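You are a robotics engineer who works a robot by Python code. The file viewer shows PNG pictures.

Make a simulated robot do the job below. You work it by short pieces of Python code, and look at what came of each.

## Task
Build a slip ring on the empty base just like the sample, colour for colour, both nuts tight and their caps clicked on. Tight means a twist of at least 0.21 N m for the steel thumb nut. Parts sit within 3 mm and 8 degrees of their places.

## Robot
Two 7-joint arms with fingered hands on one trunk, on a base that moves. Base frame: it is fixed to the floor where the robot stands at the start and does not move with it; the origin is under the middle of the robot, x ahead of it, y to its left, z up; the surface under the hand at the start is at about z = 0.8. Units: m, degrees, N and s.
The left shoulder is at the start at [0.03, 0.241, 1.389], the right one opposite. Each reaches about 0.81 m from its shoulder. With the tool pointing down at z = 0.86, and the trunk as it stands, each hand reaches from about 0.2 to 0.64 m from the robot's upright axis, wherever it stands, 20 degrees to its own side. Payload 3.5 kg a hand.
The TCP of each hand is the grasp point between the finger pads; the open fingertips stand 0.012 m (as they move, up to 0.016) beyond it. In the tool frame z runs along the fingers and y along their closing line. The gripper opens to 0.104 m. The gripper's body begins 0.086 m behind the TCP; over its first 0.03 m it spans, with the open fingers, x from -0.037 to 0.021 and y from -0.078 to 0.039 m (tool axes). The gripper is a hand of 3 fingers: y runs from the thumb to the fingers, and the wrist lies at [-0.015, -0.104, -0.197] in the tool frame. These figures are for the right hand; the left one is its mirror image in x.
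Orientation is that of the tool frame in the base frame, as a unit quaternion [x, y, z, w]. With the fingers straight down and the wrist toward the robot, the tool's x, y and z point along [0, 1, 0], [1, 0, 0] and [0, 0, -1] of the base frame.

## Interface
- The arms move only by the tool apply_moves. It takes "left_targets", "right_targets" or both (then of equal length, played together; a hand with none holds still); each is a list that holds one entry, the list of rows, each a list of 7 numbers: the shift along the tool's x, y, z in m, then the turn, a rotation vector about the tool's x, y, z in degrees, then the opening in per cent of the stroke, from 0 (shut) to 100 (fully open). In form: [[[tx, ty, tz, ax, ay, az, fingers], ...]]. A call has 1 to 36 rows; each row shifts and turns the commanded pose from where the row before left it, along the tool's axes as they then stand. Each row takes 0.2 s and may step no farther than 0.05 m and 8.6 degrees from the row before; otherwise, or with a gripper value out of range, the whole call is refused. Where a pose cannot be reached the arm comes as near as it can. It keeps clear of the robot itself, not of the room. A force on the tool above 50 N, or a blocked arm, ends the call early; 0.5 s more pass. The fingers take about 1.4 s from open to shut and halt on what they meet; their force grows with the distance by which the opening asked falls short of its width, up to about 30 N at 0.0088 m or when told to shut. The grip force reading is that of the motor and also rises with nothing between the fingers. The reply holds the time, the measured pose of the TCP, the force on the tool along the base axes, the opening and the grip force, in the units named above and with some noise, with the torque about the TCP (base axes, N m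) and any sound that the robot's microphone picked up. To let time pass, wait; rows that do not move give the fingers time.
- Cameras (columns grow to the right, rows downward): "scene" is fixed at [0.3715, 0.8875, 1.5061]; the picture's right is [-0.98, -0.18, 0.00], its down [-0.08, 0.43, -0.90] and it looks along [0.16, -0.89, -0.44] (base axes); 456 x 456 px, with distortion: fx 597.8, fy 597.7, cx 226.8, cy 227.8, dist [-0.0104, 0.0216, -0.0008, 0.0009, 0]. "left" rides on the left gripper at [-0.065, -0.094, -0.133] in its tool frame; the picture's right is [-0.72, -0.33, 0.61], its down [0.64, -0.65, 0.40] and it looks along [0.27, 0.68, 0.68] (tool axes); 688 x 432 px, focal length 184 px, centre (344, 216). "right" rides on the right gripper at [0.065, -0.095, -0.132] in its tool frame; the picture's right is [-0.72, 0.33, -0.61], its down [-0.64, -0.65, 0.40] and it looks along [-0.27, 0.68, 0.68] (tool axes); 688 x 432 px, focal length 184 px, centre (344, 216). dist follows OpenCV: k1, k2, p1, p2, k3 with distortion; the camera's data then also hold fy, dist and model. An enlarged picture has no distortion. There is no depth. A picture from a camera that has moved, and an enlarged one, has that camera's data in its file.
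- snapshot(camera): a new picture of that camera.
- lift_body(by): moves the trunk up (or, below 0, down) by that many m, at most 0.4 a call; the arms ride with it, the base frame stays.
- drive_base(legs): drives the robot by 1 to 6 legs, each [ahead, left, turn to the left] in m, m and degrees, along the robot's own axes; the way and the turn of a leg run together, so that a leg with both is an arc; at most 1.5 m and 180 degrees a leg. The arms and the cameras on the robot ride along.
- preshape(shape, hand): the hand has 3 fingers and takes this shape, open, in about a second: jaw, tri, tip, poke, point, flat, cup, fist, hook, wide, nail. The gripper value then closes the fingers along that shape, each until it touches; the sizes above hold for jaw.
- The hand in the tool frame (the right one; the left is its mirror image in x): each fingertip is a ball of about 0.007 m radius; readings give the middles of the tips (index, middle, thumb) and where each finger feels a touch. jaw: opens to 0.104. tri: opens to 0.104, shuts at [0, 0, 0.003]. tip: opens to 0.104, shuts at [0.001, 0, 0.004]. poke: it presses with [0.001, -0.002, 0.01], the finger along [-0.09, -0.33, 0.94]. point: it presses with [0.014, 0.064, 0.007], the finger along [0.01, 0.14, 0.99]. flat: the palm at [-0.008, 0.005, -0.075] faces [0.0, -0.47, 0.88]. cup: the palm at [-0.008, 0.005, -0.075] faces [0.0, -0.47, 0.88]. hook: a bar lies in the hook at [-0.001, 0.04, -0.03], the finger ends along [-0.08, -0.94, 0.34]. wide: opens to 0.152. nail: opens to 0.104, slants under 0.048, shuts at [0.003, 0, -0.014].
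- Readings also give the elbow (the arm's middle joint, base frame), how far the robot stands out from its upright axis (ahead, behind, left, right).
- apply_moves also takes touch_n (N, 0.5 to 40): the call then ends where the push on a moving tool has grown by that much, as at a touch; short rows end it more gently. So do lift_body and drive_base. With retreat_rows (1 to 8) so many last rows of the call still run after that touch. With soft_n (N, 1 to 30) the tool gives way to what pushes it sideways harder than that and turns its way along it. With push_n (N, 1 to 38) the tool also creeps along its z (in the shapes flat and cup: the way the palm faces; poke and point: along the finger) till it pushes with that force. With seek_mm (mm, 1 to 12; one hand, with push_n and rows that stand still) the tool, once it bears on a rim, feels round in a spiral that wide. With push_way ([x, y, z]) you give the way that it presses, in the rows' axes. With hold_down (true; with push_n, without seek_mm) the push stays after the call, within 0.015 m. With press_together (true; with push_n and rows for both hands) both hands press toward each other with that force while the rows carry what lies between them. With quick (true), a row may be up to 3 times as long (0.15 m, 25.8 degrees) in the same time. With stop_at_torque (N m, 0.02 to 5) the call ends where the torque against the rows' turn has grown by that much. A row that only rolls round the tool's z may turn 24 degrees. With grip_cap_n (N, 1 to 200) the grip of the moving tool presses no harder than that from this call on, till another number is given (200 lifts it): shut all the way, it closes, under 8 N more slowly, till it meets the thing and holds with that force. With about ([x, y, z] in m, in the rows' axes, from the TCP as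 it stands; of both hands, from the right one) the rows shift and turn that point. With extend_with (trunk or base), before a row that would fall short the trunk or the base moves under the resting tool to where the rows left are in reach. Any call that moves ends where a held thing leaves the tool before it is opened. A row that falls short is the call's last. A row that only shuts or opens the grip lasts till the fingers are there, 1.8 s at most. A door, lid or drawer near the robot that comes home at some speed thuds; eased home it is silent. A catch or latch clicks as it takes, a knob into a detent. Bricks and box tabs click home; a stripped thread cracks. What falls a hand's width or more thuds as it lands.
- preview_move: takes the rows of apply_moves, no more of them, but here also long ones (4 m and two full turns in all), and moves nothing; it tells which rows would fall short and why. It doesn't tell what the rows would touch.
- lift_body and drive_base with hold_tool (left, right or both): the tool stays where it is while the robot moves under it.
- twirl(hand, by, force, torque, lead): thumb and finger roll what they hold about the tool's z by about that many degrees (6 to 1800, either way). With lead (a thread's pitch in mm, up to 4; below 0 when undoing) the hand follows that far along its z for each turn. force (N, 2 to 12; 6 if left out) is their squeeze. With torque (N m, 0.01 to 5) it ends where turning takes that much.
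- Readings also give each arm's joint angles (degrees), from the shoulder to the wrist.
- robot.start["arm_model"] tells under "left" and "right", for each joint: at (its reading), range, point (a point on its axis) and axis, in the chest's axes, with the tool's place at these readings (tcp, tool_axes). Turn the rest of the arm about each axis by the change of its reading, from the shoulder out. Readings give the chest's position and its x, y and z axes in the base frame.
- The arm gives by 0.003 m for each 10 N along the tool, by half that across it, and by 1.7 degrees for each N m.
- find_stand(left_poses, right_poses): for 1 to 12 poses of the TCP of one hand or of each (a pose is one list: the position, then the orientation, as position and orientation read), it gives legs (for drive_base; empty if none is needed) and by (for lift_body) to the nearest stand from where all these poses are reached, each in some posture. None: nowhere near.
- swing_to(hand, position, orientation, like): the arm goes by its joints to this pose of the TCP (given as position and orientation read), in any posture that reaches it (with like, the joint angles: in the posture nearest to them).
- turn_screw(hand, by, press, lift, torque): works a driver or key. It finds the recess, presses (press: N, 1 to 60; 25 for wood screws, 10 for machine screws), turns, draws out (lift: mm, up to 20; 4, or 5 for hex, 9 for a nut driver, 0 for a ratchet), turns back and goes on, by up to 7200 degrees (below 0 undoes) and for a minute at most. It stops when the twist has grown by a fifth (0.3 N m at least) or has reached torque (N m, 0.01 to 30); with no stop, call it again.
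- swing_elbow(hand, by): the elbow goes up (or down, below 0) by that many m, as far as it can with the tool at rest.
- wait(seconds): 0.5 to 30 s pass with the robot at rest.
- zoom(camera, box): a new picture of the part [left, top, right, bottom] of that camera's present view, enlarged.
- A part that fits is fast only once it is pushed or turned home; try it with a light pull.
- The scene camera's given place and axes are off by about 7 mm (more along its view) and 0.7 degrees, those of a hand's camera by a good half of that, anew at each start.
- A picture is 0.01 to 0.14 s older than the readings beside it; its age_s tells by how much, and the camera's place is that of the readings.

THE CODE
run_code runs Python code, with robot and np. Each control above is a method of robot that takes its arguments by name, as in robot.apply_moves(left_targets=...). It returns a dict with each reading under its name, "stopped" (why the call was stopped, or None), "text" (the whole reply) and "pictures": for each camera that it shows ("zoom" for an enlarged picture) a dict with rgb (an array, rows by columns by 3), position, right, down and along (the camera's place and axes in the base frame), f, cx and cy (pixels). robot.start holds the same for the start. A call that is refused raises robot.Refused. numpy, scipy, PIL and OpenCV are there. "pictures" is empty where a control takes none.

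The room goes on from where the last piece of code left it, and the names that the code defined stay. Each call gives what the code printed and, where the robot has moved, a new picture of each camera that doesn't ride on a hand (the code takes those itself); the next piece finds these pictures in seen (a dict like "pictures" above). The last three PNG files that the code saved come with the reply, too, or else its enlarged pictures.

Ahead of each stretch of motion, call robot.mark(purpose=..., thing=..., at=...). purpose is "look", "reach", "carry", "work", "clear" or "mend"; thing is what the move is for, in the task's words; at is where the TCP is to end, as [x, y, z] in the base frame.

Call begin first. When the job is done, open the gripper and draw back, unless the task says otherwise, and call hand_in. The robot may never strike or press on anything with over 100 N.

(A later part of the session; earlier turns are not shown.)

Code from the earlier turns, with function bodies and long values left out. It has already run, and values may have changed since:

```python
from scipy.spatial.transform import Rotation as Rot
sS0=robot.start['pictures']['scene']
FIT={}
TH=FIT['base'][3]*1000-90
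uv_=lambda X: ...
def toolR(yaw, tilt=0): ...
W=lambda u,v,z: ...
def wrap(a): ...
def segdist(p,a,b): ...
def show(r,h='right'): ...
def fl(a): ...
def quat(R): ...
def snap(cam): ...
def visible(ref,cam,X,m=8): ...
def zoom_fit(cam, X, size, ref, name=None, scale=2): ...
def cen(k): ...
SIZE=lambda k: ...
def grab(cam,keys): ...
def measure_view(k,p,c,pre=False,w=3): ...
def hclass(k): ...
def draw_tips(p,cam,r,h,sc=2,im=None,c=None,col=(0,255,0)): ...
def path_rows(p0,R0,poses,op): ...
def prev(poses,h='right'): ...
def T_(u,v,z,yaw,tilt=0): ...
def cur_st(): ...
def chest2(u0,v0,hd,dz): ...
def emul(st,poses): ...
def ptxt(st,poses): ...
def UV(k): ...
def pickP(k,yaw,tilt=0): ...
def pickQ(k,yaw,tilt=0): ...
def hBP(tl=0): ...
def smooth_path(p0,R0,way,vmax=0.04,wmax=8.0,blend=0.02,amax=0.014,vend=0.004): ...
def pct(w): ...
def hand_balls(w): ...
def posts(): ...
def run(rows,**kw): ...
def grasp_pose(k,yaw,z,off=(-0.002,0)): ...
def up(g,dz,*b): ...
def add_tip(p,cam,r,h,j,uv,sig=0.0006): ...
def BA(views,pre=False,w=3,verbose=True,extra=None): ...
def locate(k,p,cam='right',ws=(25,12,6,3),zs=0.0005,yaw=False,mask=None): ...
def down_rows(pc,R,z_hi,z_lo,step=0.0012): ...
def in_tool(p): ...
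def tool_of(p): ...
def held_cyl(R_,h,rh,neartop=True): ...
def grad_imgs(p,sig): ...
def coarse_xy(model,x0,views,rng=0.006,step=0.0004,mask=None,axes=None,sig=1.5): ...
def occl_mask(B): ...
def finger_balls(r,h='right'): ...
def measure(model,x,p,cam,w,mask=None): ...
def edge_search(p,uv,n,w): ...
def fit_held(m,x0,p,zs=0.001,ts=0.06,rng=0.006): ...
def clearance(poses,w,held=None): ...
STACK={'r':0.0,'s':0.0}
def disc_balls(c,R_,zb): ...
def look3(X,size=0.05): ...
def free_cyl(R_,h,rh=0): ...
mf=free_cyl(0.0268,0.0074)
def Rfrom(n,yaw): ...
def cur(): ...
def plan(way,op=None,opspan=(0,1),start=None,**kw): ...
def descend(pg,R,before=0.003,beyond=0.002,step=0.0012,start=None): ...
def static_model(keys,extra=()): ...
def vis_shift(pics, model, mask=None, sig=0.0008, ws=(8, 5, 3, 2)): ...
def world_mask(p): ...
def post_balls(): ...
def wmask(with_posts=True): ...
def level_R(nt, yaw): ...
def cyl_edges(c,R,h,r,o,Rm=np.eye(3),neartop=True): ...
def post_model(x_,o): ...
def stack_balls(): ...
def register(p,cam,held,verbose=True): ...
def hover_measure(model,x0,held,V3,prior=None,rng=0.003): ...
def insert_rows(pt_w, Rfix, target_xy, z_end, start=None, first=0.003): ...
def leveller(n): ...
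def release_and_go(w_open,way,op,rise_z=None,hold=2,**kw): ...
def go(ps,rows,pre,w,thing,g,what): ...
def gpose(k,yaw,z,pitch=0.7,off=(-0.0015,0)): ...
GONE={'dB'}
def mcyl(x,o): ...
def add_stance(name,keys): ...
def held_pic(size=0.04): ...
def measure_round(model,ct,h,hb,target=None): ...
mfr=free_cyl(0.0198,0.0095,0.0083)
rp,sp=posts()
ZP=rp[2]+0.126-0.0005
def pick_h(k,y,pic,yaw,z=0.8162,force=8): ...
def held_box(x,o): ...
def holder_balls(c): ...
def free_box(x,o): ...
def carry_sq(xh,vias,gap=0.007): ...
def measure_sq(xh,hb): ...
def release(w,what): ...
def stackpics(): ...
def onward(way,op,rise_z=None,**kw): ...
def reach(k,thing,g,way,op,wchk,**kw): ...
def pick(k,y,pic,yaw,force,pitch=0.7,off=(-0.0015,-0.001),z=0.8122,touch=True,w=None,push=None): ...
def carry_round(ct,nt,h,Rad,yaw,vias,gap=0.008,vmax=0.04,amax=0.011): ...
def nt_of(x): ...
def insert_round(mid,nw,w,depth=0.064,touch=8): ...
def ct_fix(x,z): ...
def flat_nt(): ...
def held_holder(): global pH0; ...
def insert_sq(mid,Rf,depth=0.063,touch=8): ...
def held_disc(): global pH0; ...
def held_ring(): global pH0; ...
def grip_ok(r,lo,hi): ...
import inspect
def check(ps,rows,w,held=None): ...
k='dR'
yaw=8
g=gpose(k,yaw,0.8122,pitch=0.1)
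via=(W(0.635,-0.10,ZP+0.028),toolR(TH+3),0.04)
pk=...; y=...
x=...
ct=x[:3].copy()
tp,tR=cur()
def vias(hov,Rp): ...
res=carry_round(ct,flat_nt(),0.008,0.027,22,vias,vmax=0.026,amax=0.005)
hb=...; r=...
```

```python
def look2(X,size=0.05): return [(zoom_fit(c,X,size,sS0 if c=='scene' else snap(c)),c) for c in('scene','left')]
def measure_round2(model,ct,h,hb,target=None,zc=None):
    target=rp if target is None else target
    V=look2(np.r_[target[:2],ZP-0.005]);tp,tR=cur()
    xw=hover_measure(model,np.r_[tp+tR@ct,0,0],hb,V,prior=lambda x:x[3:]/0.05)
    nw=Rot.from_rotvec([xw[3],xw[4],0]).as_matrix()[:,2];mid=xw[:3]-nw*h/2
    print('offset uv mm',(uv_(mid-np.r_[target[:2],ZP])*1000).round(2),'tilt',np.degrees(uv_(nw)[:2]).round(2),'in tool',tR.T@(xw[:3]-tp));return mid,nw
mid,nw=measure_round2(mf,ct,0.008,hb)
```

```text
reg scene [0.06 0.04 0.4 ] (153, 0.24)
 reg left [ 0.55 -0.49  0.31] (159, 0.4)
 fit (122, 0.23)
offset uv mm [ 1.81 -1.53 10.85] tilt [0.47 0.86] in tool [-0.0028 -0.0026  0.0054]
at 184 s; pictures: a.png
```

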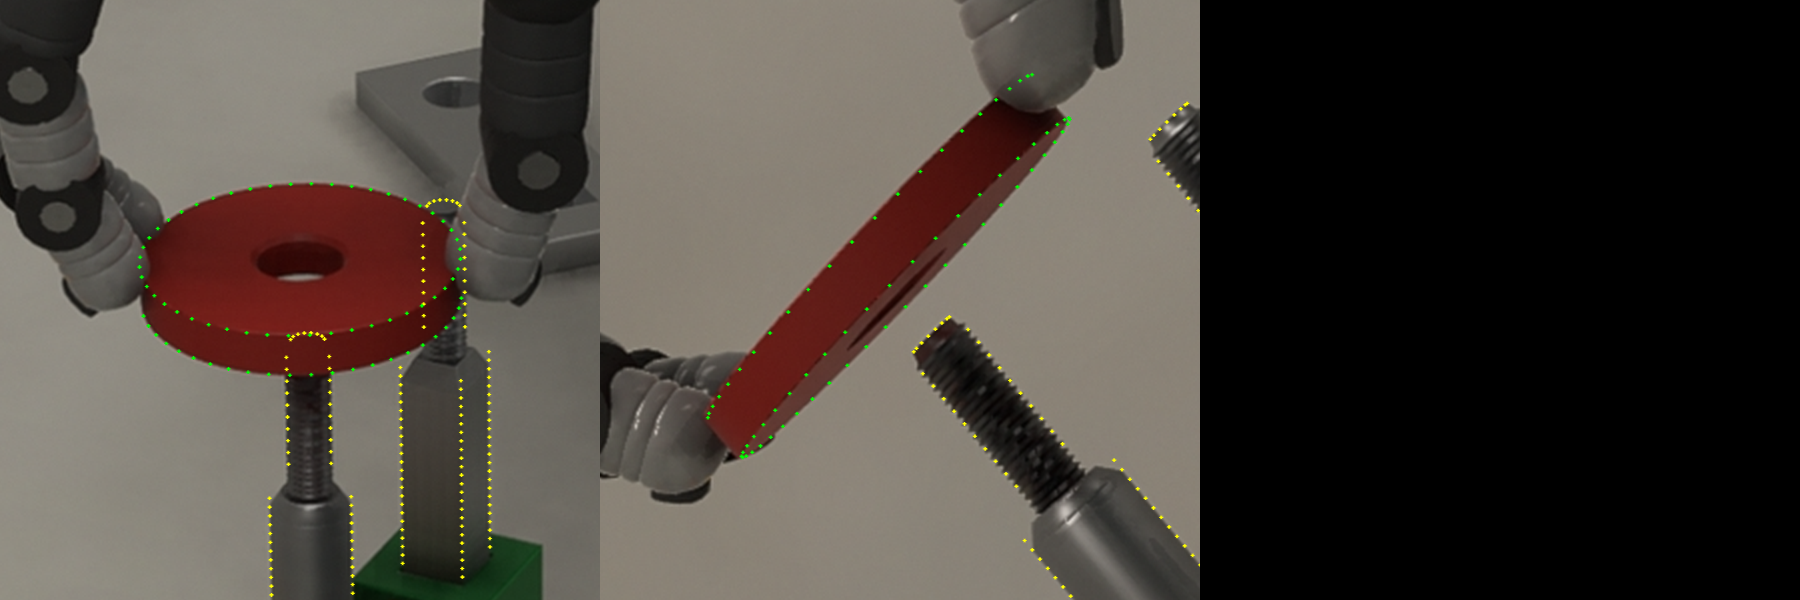

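```python
r=insert_round(mid,nw,0.05,depth=0.058)
if r is not None and r['stopped'] is None:
    release(0.062,'red disc');STACK['r']=0.062;stackpics()
```

```text
17 rows; clear {'rp': 9, 'stack': 2, 'stack_s': 29} from 0 | every row is in reach
at 184 s; pictures: scene
```

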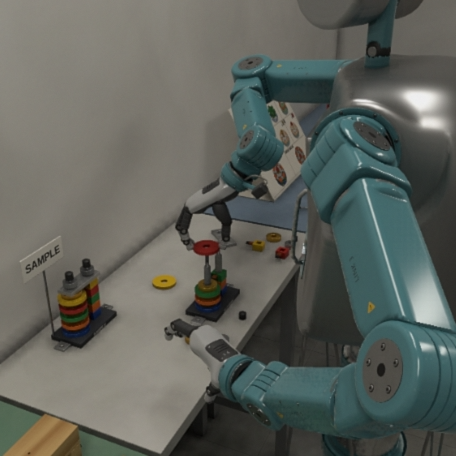

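```python
def insert_round(mid,nw,w,depth=0.064,touch=8):
    ps,rows=insert_rows(mid,leveller(nw),rp[:2],ZP-depth,first=0.005)
    t=robot.preview_move(right_targets=[rows])['text'].split('\n')[0];c=clearance(ps,w);print(t,c)
    if 'every row' not in t or min([v for k_,v in c.items() if k_!='stack']+[9])<2: return None
    return run(rows,touch_n=touch)
r=insert_round(mid,nw,0.05,depth=0.058)
if r is not None and r['stopped'] is None:
    release(0.062,'red disc');STACK['r']=0.062;stackpics()
```

```text
every row is in reach {'rp': 9, 'stack': 2, 'stack_s': 29}
t 187.7 stop: None | uvz [0.6074 0.0069 0.8783] yaw 22.14 lean [1.08 0.87] F [0.4, -0.2, -0.1] T [0.04, 0.04, -0.02] open 0.0463 grip 3.0
   tips [[0.0063, 0.0287, 0.0037], [-0.0113, 0.0273, 0.004], [0.0004, -0.0351, 0.0029]] q [82.5, 18.9, -117.8, 125.5, 21.6, -80.8, 107.0] chest [0.2785, -0.0783, 1.2501]
    {'right_touch': [[0.0063, 0.0234, 0.0046], [-0.0082, 0.0223, 0.0047], [-0.001, -0.0292, 0.0051]], "right joints allow a turn about the tool's z of": [80.0, -80.0]}
t 188.9 stop: None | uvz [0.6074 0.0068 0.8785] yaw 22.14 lean [1.08 0.87] F [-0.1, 0.2, -0.3] T [-0.01, 0.03, 0.03] open 0.0608 grip 0.0
   tips [[0.006, 0.0383, 0.0037], [-0.0103, 0.0385, 0.0045], [-0.0012, -0.0399, 0.0028]] q [82.5, 18.9, -117.8, 125.6, 21.7, -80.8, 107.0] chest [0.2784, -0.0782, 1.2502]
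    {'left_mean force': [0.08, -0.13, -0.01], 'right_mean force': [0.26, -0.03, -0.2], "right joints allow a turn about the tool's z of": [80.0, -80.0]}
at 189 s; pictures: scene, a.png, b.png
```

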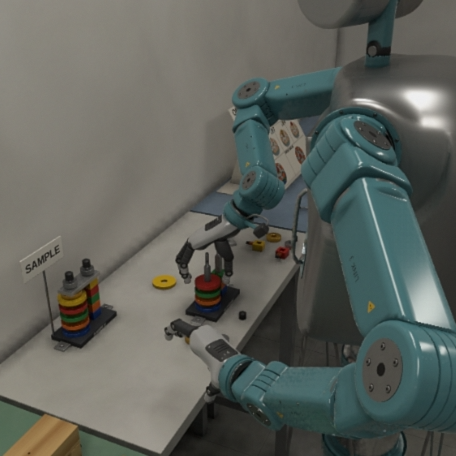

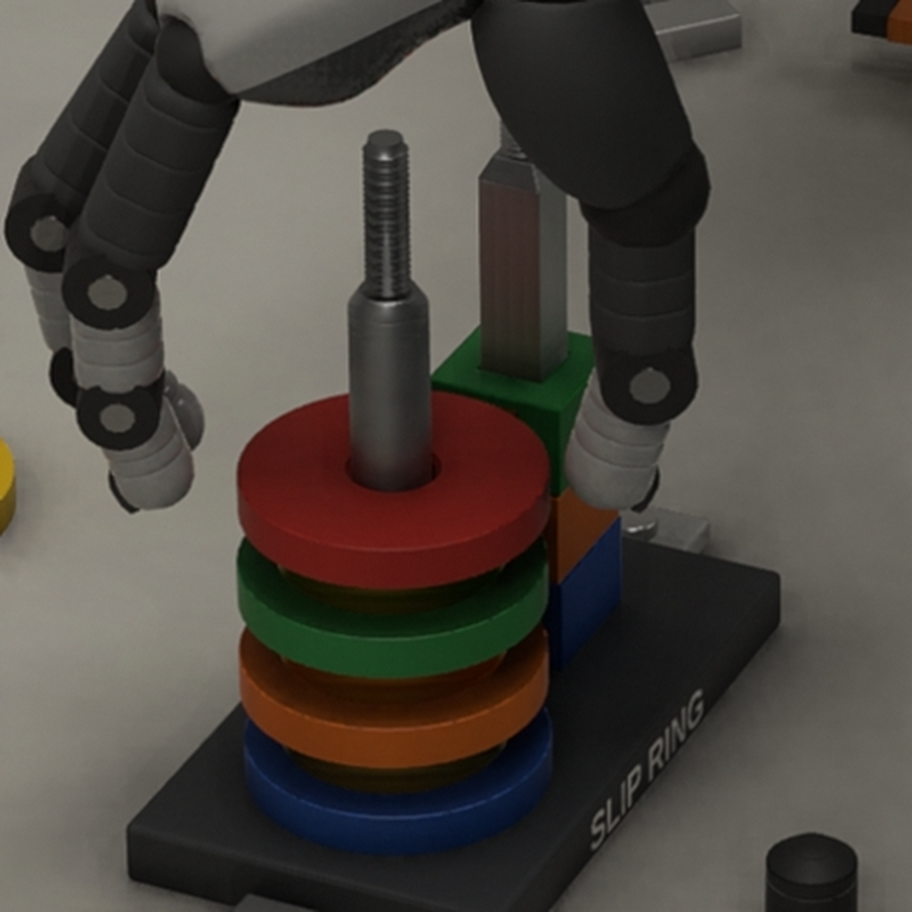

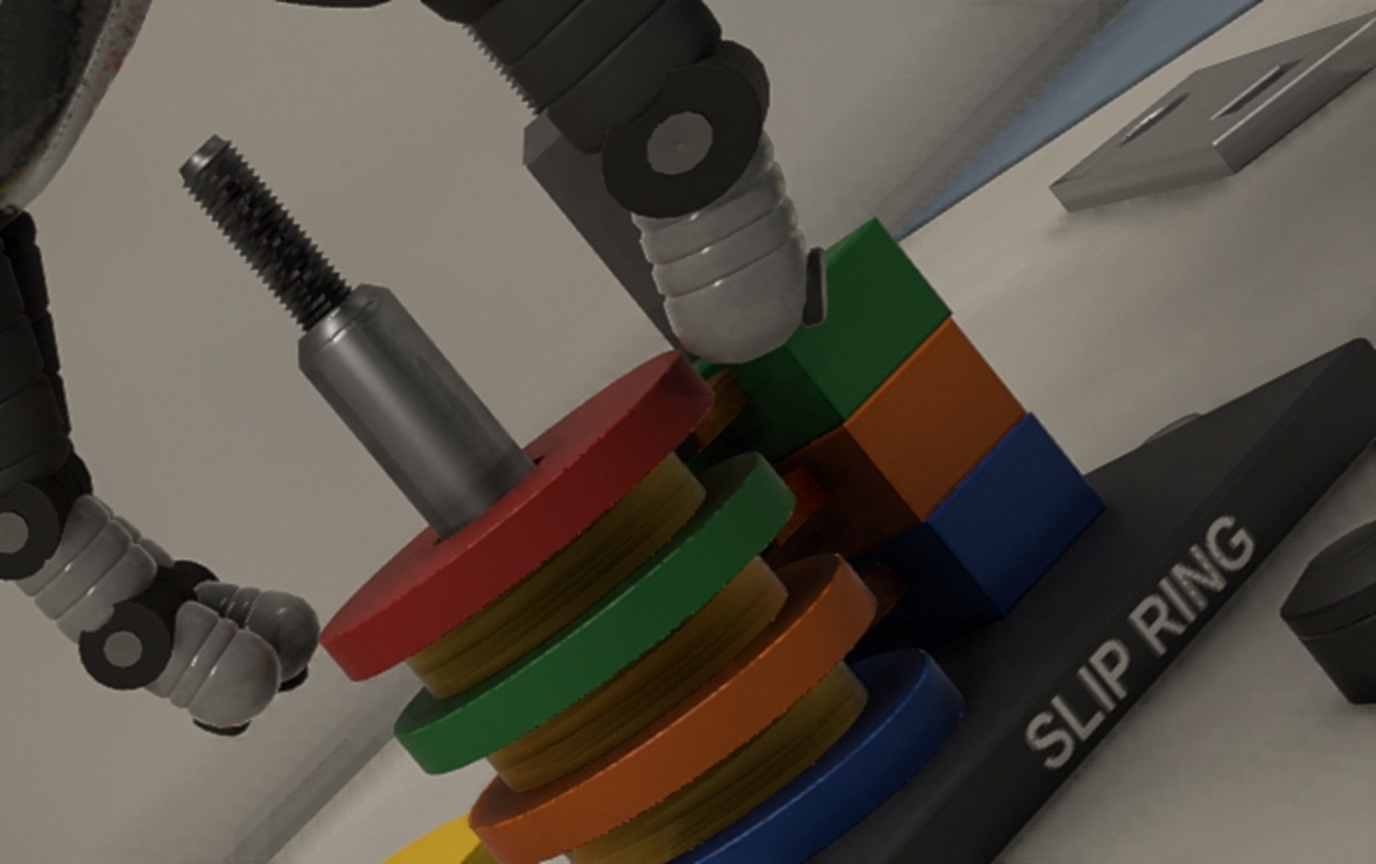

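```python
def near_parts(g,w,skip):
    B=hand_balls(w);X=g[0]+B[:,:3]@g[1].T;out={}
    for k_ in FIT:
        if k_ in GONE or k_==skip or k_=='base' or 'sample' in k_: continue
        c=FIT[k_][:3];rad={'h':0.019,'d':0.027,'r':0.02,'n':0.0137,'c':0.008,'p':0.03}.get(k_[0],0.02)
        d=np.hypot(np.maximum(np.linalg.norm(X[:,:2]-c[:2],axis=1)-rad,0),np.maximum(X[:,2]-c[2],0))-B[:,3]
        if d.min()<0.02: out[k_]=round(d.min()*1000)
    return out
print({k_:UV(k_).round(3).tolist() for k_ in FIT if k_ not in GONE})
for k,yaws in(('rE',(0,20,35,50)),('rA',(-20,20,35,50,65))):
  for yaw in yaws:
    g=gpose(k,yaw,0.8122,pitch=0.2)
    if k=='rE': way=[(W(0.63,-0.10,ZP+0.028),toolR(TH+22),0.04),(W(0.625,-0.27,0.91),toolR(TH+(22+yaw)/2),0.06),up(g,0.06,0.03),up(g,0.024),up(g,0)]
    else: way=[(g[0]+W(0.01,-0.03,0)+[0,0,ZP+0.028-g[0][2]],toolR(TH+(22+yaw)/2),0.03),up(g,0.07,0.03),up(g,0.024),up(g,0)]
    ps,rows=onward(way,0.052);print(k,yaw,near_parts(g,0.052,k));check(ps,rows,0.056)
```

```text
{'dY': [0.744, -0.052, 0.808], 'rA': [0.585, 0.106, 0.81], 'rE': [0.597, -0.364, 0.81], 'hY': [0.612, -0.297, 0.818], 'hR': [0.545, -0.286, 0.818], 'plate': [0.716, -0.31, 0.808], 'base': [0.606, -0.023, 0.812], 'nut1': [0.53, 0.097, 0.814], 'nut2': [0.532, -0.333, 0.817], 'cap1': [0.529, 0.001, 0.814], 'cap2': [0.545, -0.377, 0.814]}
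rE 0 {'cap2': 9}
16 rows; clear {'rp': 20, 'sp': 20} from 3 | right hand would fall short: row 7, 8 (row 7: joint 4 at its end (1 is at the shoulder); short by 0.01 m and 1.0 degrees; another posture of the arm reaches the last pose; with extend_with the robot looks for a place from which the rows are in reach)
rE 20 {'cap2': 6}
16 rows; clear {'rp': 20, 'sp': 20} from 3 | right hand would fall short: row 8 (row 8: joint 4 at its end (1 is at the shoulder); short by 0.029 m and 0.0 degrees; another posture of the arm reaches the last pose; with extend_with the robot looks for a place from which the rows are in reach)
rE 35 {'hY': 12, 'cap2': 9}
16 rows; clear {'rp': 20, 'sp': 20} from 3 | every row is in reach
rE 50 {'hY': 5, 'cap2': 16}
16 rows; clear {'rp': 20, 'sp': 20} from 3 | every row is in reach
rA -20 {'nut1': 11}
12 rows; clear {'rp': 19} from 3 | every row is in reach
rA 20 {'nut1': 2}
11 rows; clear {'rp': 19} from 3 | every row is in reach
rA 35 {'nut1': 7}
11 rows; clear {'rp': 19} from 3 | every row is in reach
rA 50 {'nut1': 14}
11 rows; clear {'rp': 19} from 3 | every row is in reach
rA 65 {}
12 rows; clear {'rp': 13} from 3 | every row is in reach
at 189 s; pictures: scene
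```

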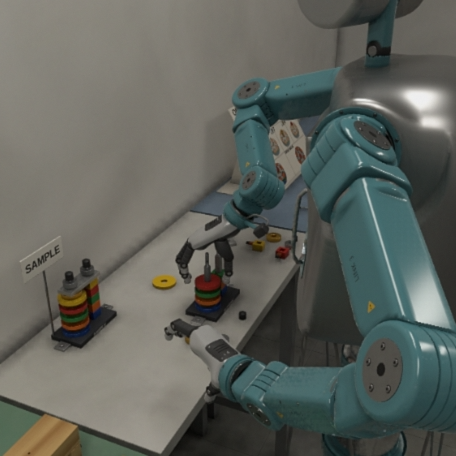

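```python
k='rA';yaw=44
g=gpose(k,yaw,0.8122,pitch=0.2)
way=[(g[0]+W(0.008,-0.025,0)+[0,0,ZP+0.028-g[0][2]],toolR(TH+(22+yaw)/2),0.035),up(g,0.07,0.03),up(g,0.024)]
res=reach(k,'brass ring',g,way,0.052,0.056)
if res: y,pk=res;print(uv_(y[:3]))
```

```text
10 rows; clear {'rp': 20} from 3 | every row is in reach
t 191.3 stop: None | uvz [0.5842 0.1097 0.8362] yaw 43.99 lean [-0.08  0.14] F [-0.1, 0.8, -1.0] T [0.01, 0.01, 0.0] open 0.052 grip 0.1
   tips [[0.0059, 0.0334, 0.0034], [-0.0111, 0.0333, 0.004], [-0.0007, -0.0329, 0.0028]] q [76.8, 5.0, -116.8, 106.9, 22.7, -63.9, 89.0] chest [0.2784, -0.078, 1.2504]
    {"right joints allow a turn about the tool's z of": [100.0, -60.0]}
rA moved by [ 0.01  0.97 -0.11] yaw 0.0 (79, 0.48)
[0.5847 0.1074 0.81  ]
at 191 s; pictures: scene, a.png
```

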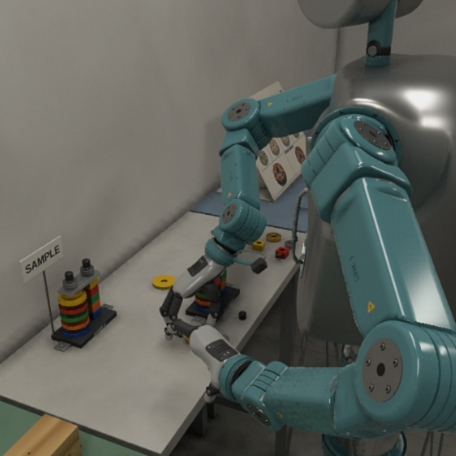

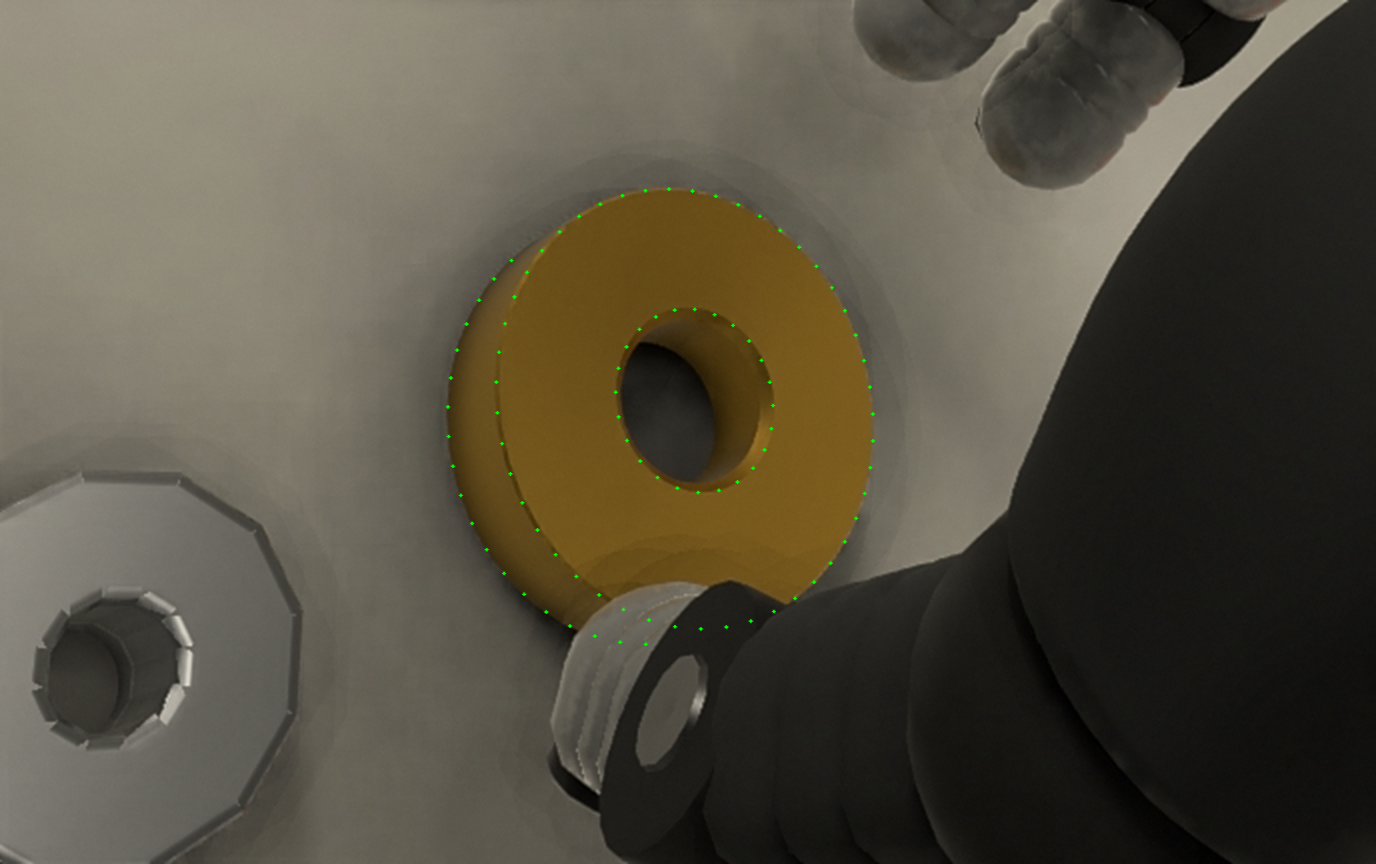

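```python
ref=snap('right');pN1=zoom_fit('right',FIT['nut1'][:3],0.02,ref,'c.png');pC1=zoom_fit('right',FIT['cap1'][:3],0.02,ref,'a.png')
pN1L=zoom_fit('left',FIT['nut1'][:3],0.02,snap('left'))
r=pick(k,y,pk,yaw,6,pitch=0.2)
if r is not None:
    x=held_ring();ct=ct_fix(x,0.0022);print(ct)
```

```text
9 rows; clear {} from 0 | every row is in reach
t 193.9 stop: stopped in row 9 (right hand): the force on the tool changed by as much as was asked; the commanded pose now lies on the row's line, as far along as the tool got | uvz [0.5816 0.1105 0.8105] yaw 43.93 lean [0.03 0.11] F [-1.0, 0.7, 1.1] T [0.01, 0.0, 0.05] open 0.0523 grip 0.0
   tips [[0.0059, 0.0334, 0.0034], [-0.0111, 0.0333, 0.004], [-0.0007, -0.0329, 0.0028]] q [71.3, 5.4, -115.6, 103.3, 19.0, -63.1, 86.4] chest [0.2785, -0.0783, 1.2496]
    {'right_touch': [[0.0096, 0.0356, 0.0121], None, None], "right joints allow a turn about the tool's z of": [90.0, -60.0], 'stopped in row 9 (right hand)': "the force on the tool changed by as much as was asked; the commanded pose now lies on the row's line, as far along as the tool got"}
t 195.1 stop: None | uvz [0.5818 0.1107 0.8109] yaw 43.93 lean [0.03 0.11] F [-0.4, -0.6, 1.9] T [0.0, 0.01, 0.0] open 0.0354 grip 6.3
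   tips [[0.0063, 0.0245, 0.0036], [-0.0105, 0.0225, 0.0035], [0.0006, -0.0279, 0.0028]] q [71.4, 5.4, -115.6, 103.3, 19.1, -63.1, 86.3] chest [0.2785, -0.0782, 1.2496]
    {'left_mean force': [0.18, 0.04, -0.09], 'right_mean force': [-0.26, -0.15, 0.87], 'right_touch': [[0.0067, 0.0211, 0.0078], None, [0.0024, -0.0251, 0.0065]], "right joints allow a turn about the tool's z of": [90.0, -60.0]}
in hand [-2.45 -1.93  1.14] [1.14 1.1 ] (55, 0.34)
[-0.003  -0.0013  0.0022]
at 195 s; pictures: scene, c.png, a.png, b.png
```

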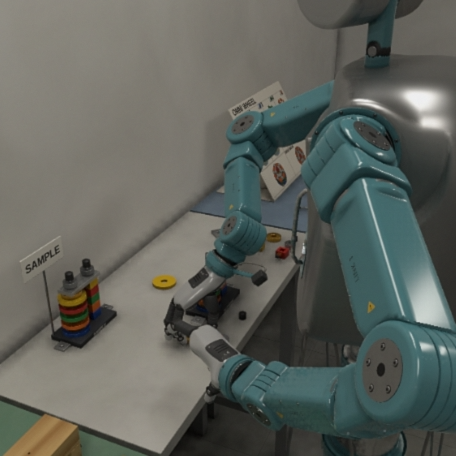

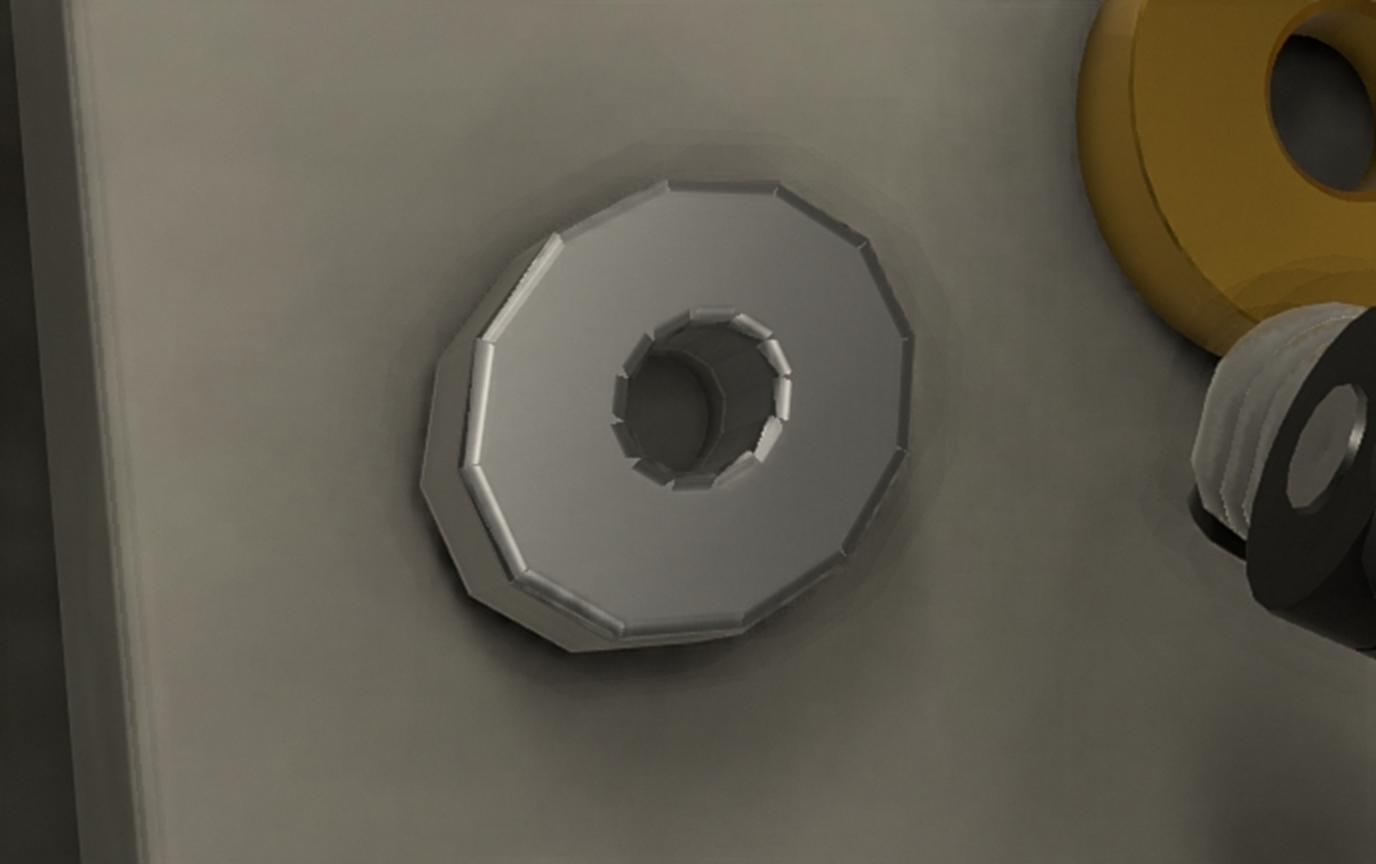

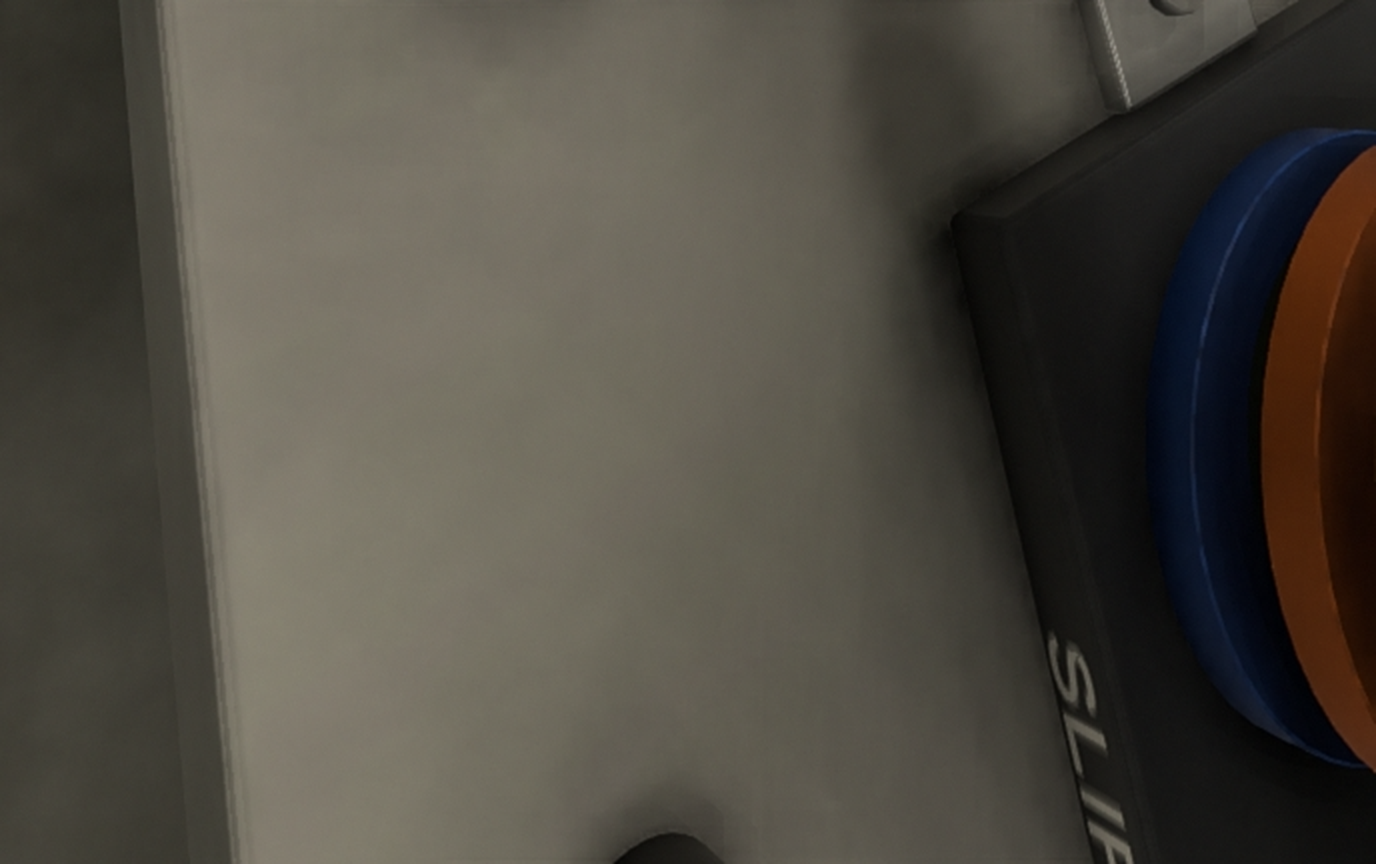

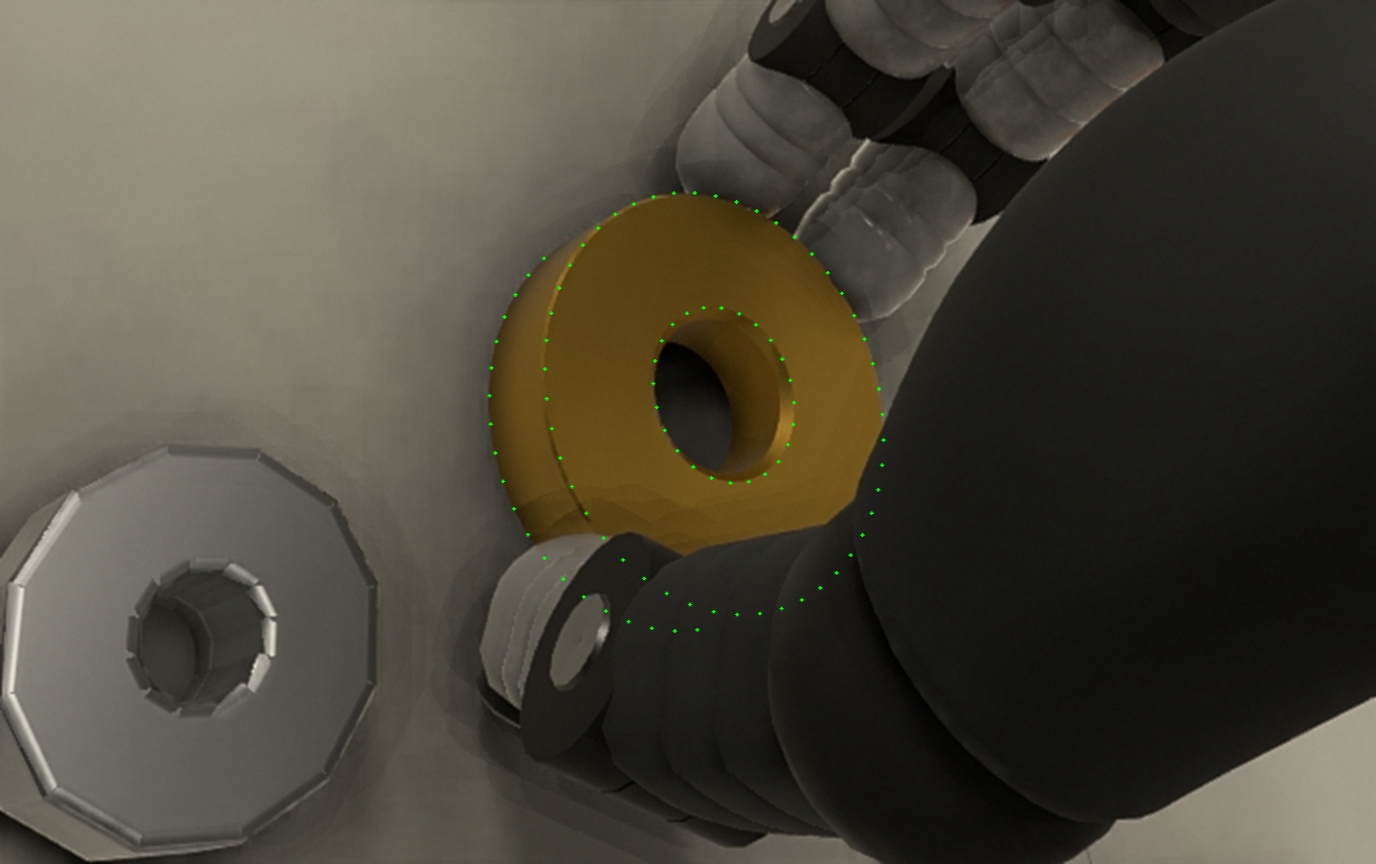

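```python
GONE.add('rA')
pN2=zoom_fit('right',FIT['nut1'][:3],0.02,snap('right'))
tp,tR=cur()
robot.mark(purpose='carry',thing='brass ring',at=fl(np.r_[rp[:2],0.886]))
def vias(hov,Rp):
    return [(tp+[0,0,0.05],tR,0.03),(W(0.597,0.075,hov[2]+0.008),Rot.from_matrix([tR,Rp]).mean().as_matrix(),0.03)]
res=carry_round(ct,flat_nt(),0.010,0.02,26,vias,vmax=0.032,amax=0.008)
if res:
    r,hb=res
    if r['stopped'] is None: mid,nw=measure_round2(mfr,ct,0.010,hb)
```

```text
12 rows; clear {'rp': 8, 'sp': 28} from 3 | every row is in reach
t 197.9 stop: None | uvz [0.6069 0.0059 0.9569] yaw 26.04 lean [0.26 0.01] F [0.0, 0.2, -2.3] T [0.02, 0.02, 0.02] open 0.0342 grip 6.3
   tips [[0.0071, 0.0232, 0.0041], [-0.0105, 0.0225, 0.0035], [-0.0003, -0.0254, 0.0026]] q [86.0, 23.6, -104.1, 133.6, 33.8, -85.6, 95.3] chest [0.2786, -0.0783, 1.2496]
    {'right_touch': [[0.0033, 0.0182, 0.004], [-0.0084, 0.0187, 0.0041], [0.001, -0.0199, 0.0036]], "right joints allow a turn about the tool's z of": [80.0, -60.0]}
aim [0.6061 0.0071 0.9575]
 reg scene [0.08 0.02 0.29] (157, 0.22)
 reg left [ 0.06 -0.34  0.34] (166, 0.45)
 fit (136, 0.3)
offset uv mm [ 2.17 -2.15 10.67] tilt [ 0.92 -0.52] in tool [-0.0047 -0.0006  0.0037]
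at 198 s; pictures: scene, a.png
```

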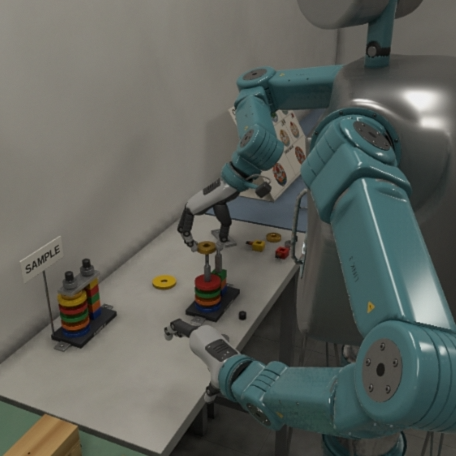

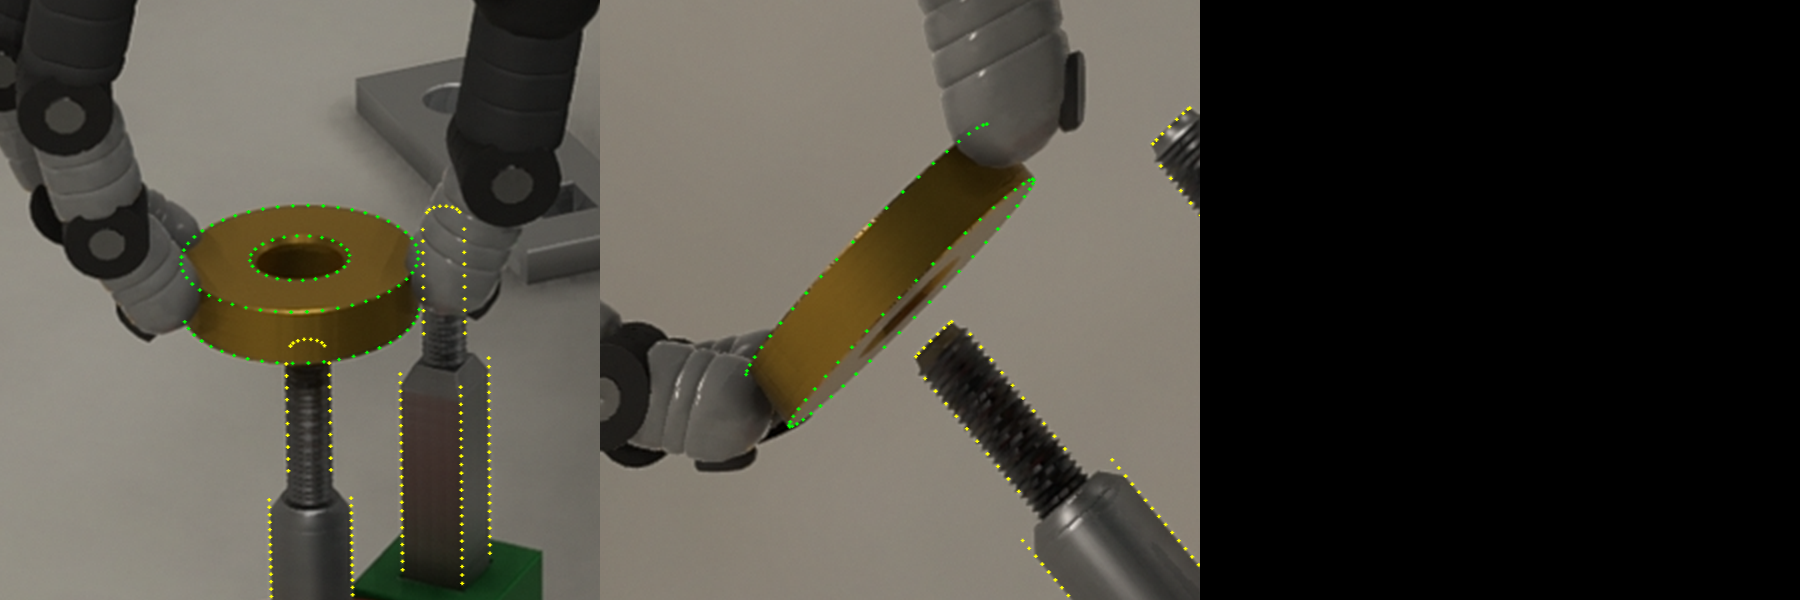

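```python
def seat_depth(mid,h,stack,gap=0.0004): return ZP-(cur()[0][2]-(mid[2]-h/2-0.8118-stack)+gap)
d=seat_depth(mid,0.010,STACK['r']);print(d)
r=insert_round(mid,nw,0.034,depth=d)
if r is not None and r['stopped'] is None:
    release(0.048,'brass ring');STACK['r']=0.072;stackpics()
```

```text
0.049417587028880106
every row is in reach {'rp': 9, 'stack': 2}
t 201.3 stop: None | uvz [0.6048 0.0074 0.8874] yaw 26.05 lean [1.02 0.04] F [3.0, -0.1, 0.3] T [0.01, -0.02, 0.01] open 0.034 grip 6.2
   tips [[0.0071, 0.0232, 0.0041], [-0.0105, 0.0225, 0.0035], [-0.0003, -0.0254, 0.0026]] q [78.0, 22.0, -111.4, 127.0, 21.4, -81.8, 97.0] chest [0.2788, -0.0782, 1.2497]
    {'right_touch': [[0.0023, 0.0185, 0.0036], [-0.0091, 0.0184, 0.0038], [0.0, -0.02, 0.0026]], "right joints allow a turn about the tool's z of": [80.0, -70.0]}
t 202.5 stop: None | uvz [0.6032 0.0072 0.8875] yaw 26.05 lean [ 0.98 -0.07] F [0.0, 0.5, -0.4] T [0.02, 0.0, 0.03] open 0.0475 grip 0.1
   tips [[0.006, 0.0314, 0.0036], [-0.0111, 0.0305, 0.0036], [-0.0012, -0.0314, 0.0034]] q [78.0, 22.0, -111.5, 127.1, 21.4, -81.9, 97.1] chest [0.2785, -0.0782, 1.2497]
    {'left_mean force': [-0.13, -0.18, 0.21], 'right_mean force': [1.07, 0.28, -0.01], "right joints allow a turn about the tool's z of": [80.0, -70.0]}
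at 203 s; pictures: scene, a.png, b.png
```

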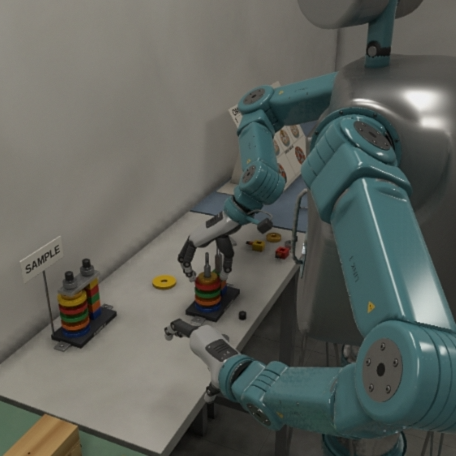

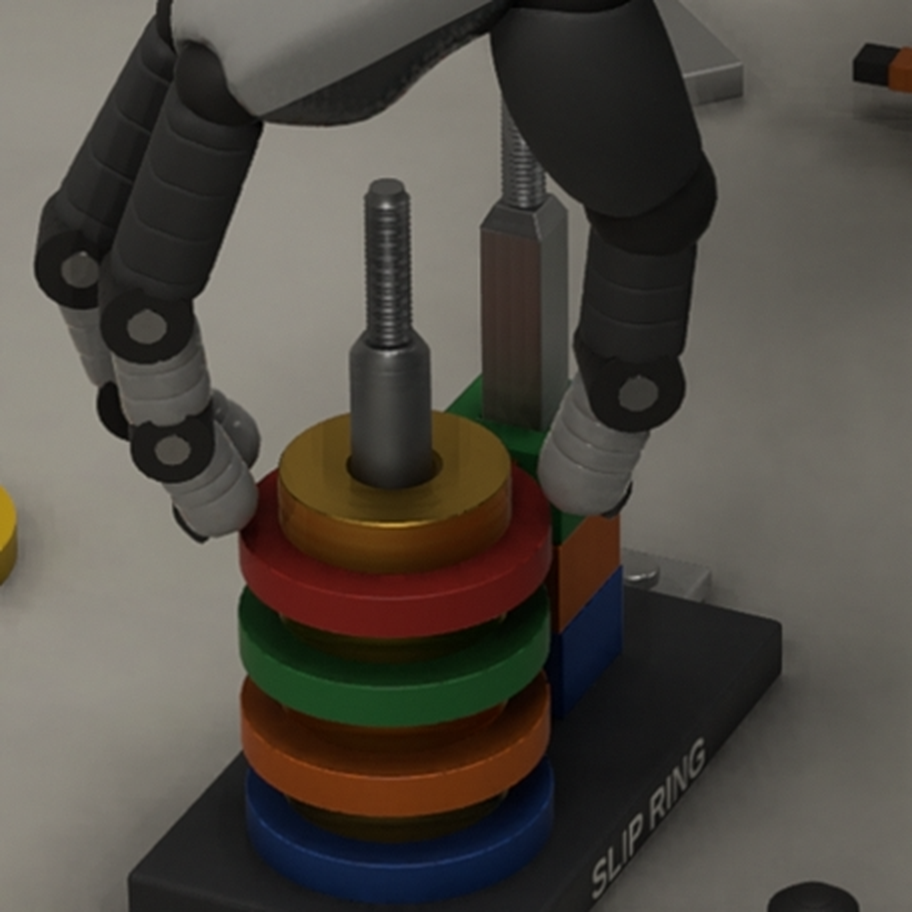

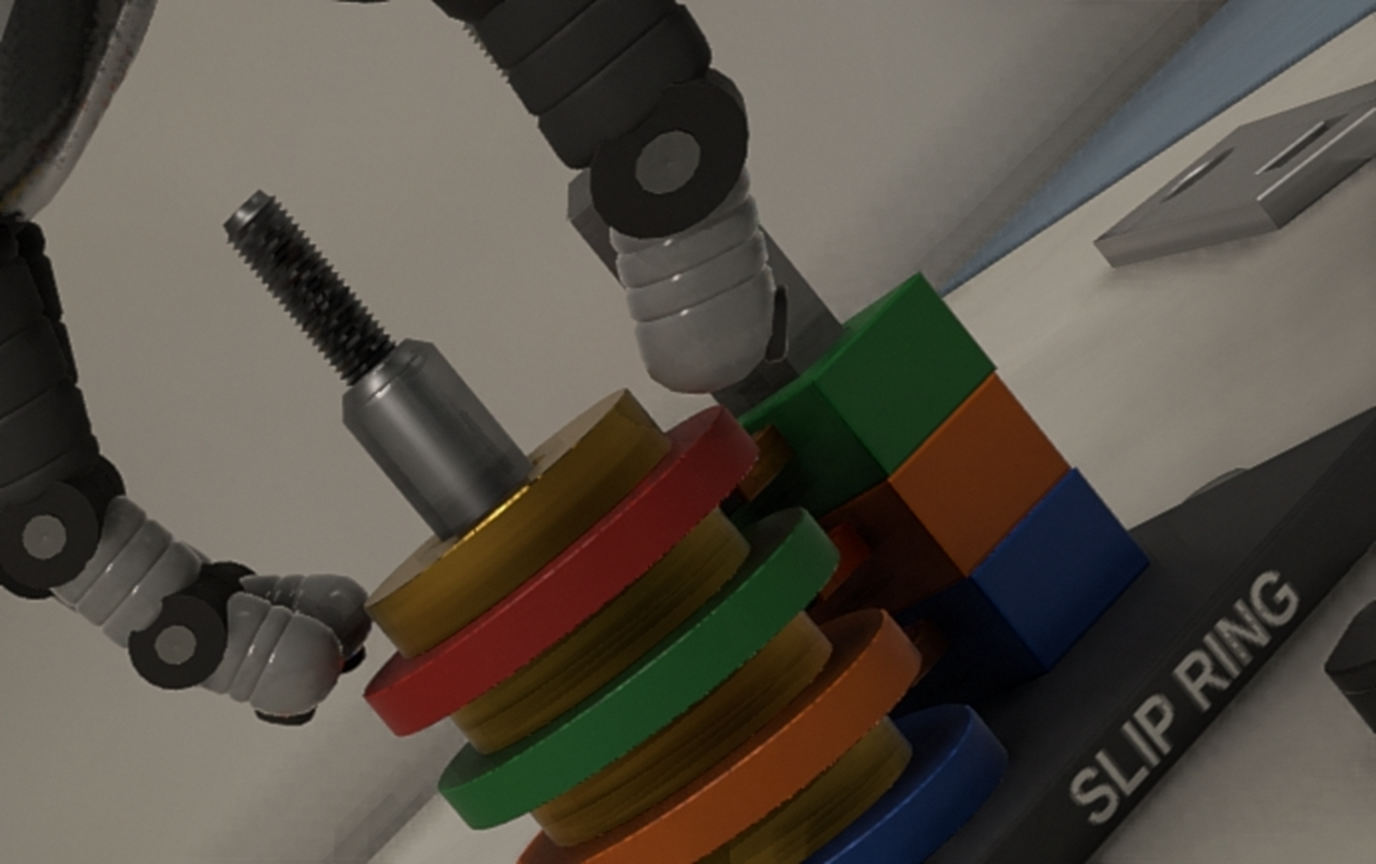

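```python
k='hR';yaw=wrap(FIT[k][3]*1000-90-TH);print(yaw)
g=gpose(k,yaw,0.8162,pitch=0,off=(-0.002,0));print(near_parts(g,0.040,k))
for way in ([(W(0.63,-0.09,ZP+0.028),toolR(TH+15),0.04),(W(0.62,-0.22,0.89),toolR(TH+3),0.06),up(g,0.045,0.02),up(g,0.028),up(g,0)],
            [(W(0.63,-0.09,ZP+0.028),toolR(TH+15),0.04),(W(0.62,-0.22,0.87),toolR(TH+3),0.06),up(g,0.028,0.01),up(g,0)]):
    ps,rows=onward(way,0.040);check(ps,rows,0.048)
print(robot.preview_move(right_targets=[rows])['text'])
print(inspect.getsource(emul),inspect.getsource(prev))
```

```text
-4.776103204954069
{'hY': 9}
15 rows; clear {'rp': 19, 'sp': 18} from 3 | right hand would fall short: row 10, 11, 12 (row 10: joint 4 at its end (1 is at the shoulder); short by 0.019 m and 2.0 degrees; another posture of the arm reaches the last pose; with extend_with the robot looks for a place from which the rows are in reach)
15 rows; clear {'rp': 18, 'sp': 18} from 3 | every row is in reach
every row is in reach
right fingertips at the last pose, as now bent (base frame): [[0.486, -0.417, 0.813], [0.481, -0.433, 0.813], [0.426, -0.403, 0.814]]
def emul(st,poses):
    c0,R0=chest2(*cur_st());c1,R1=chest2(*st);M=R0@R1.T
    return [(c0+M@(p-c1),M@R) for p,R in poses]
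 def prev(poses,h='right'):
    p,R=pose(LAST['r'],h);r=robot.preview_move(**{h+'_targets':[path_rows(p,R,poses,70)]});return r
at 203 s; pictures: scene
```

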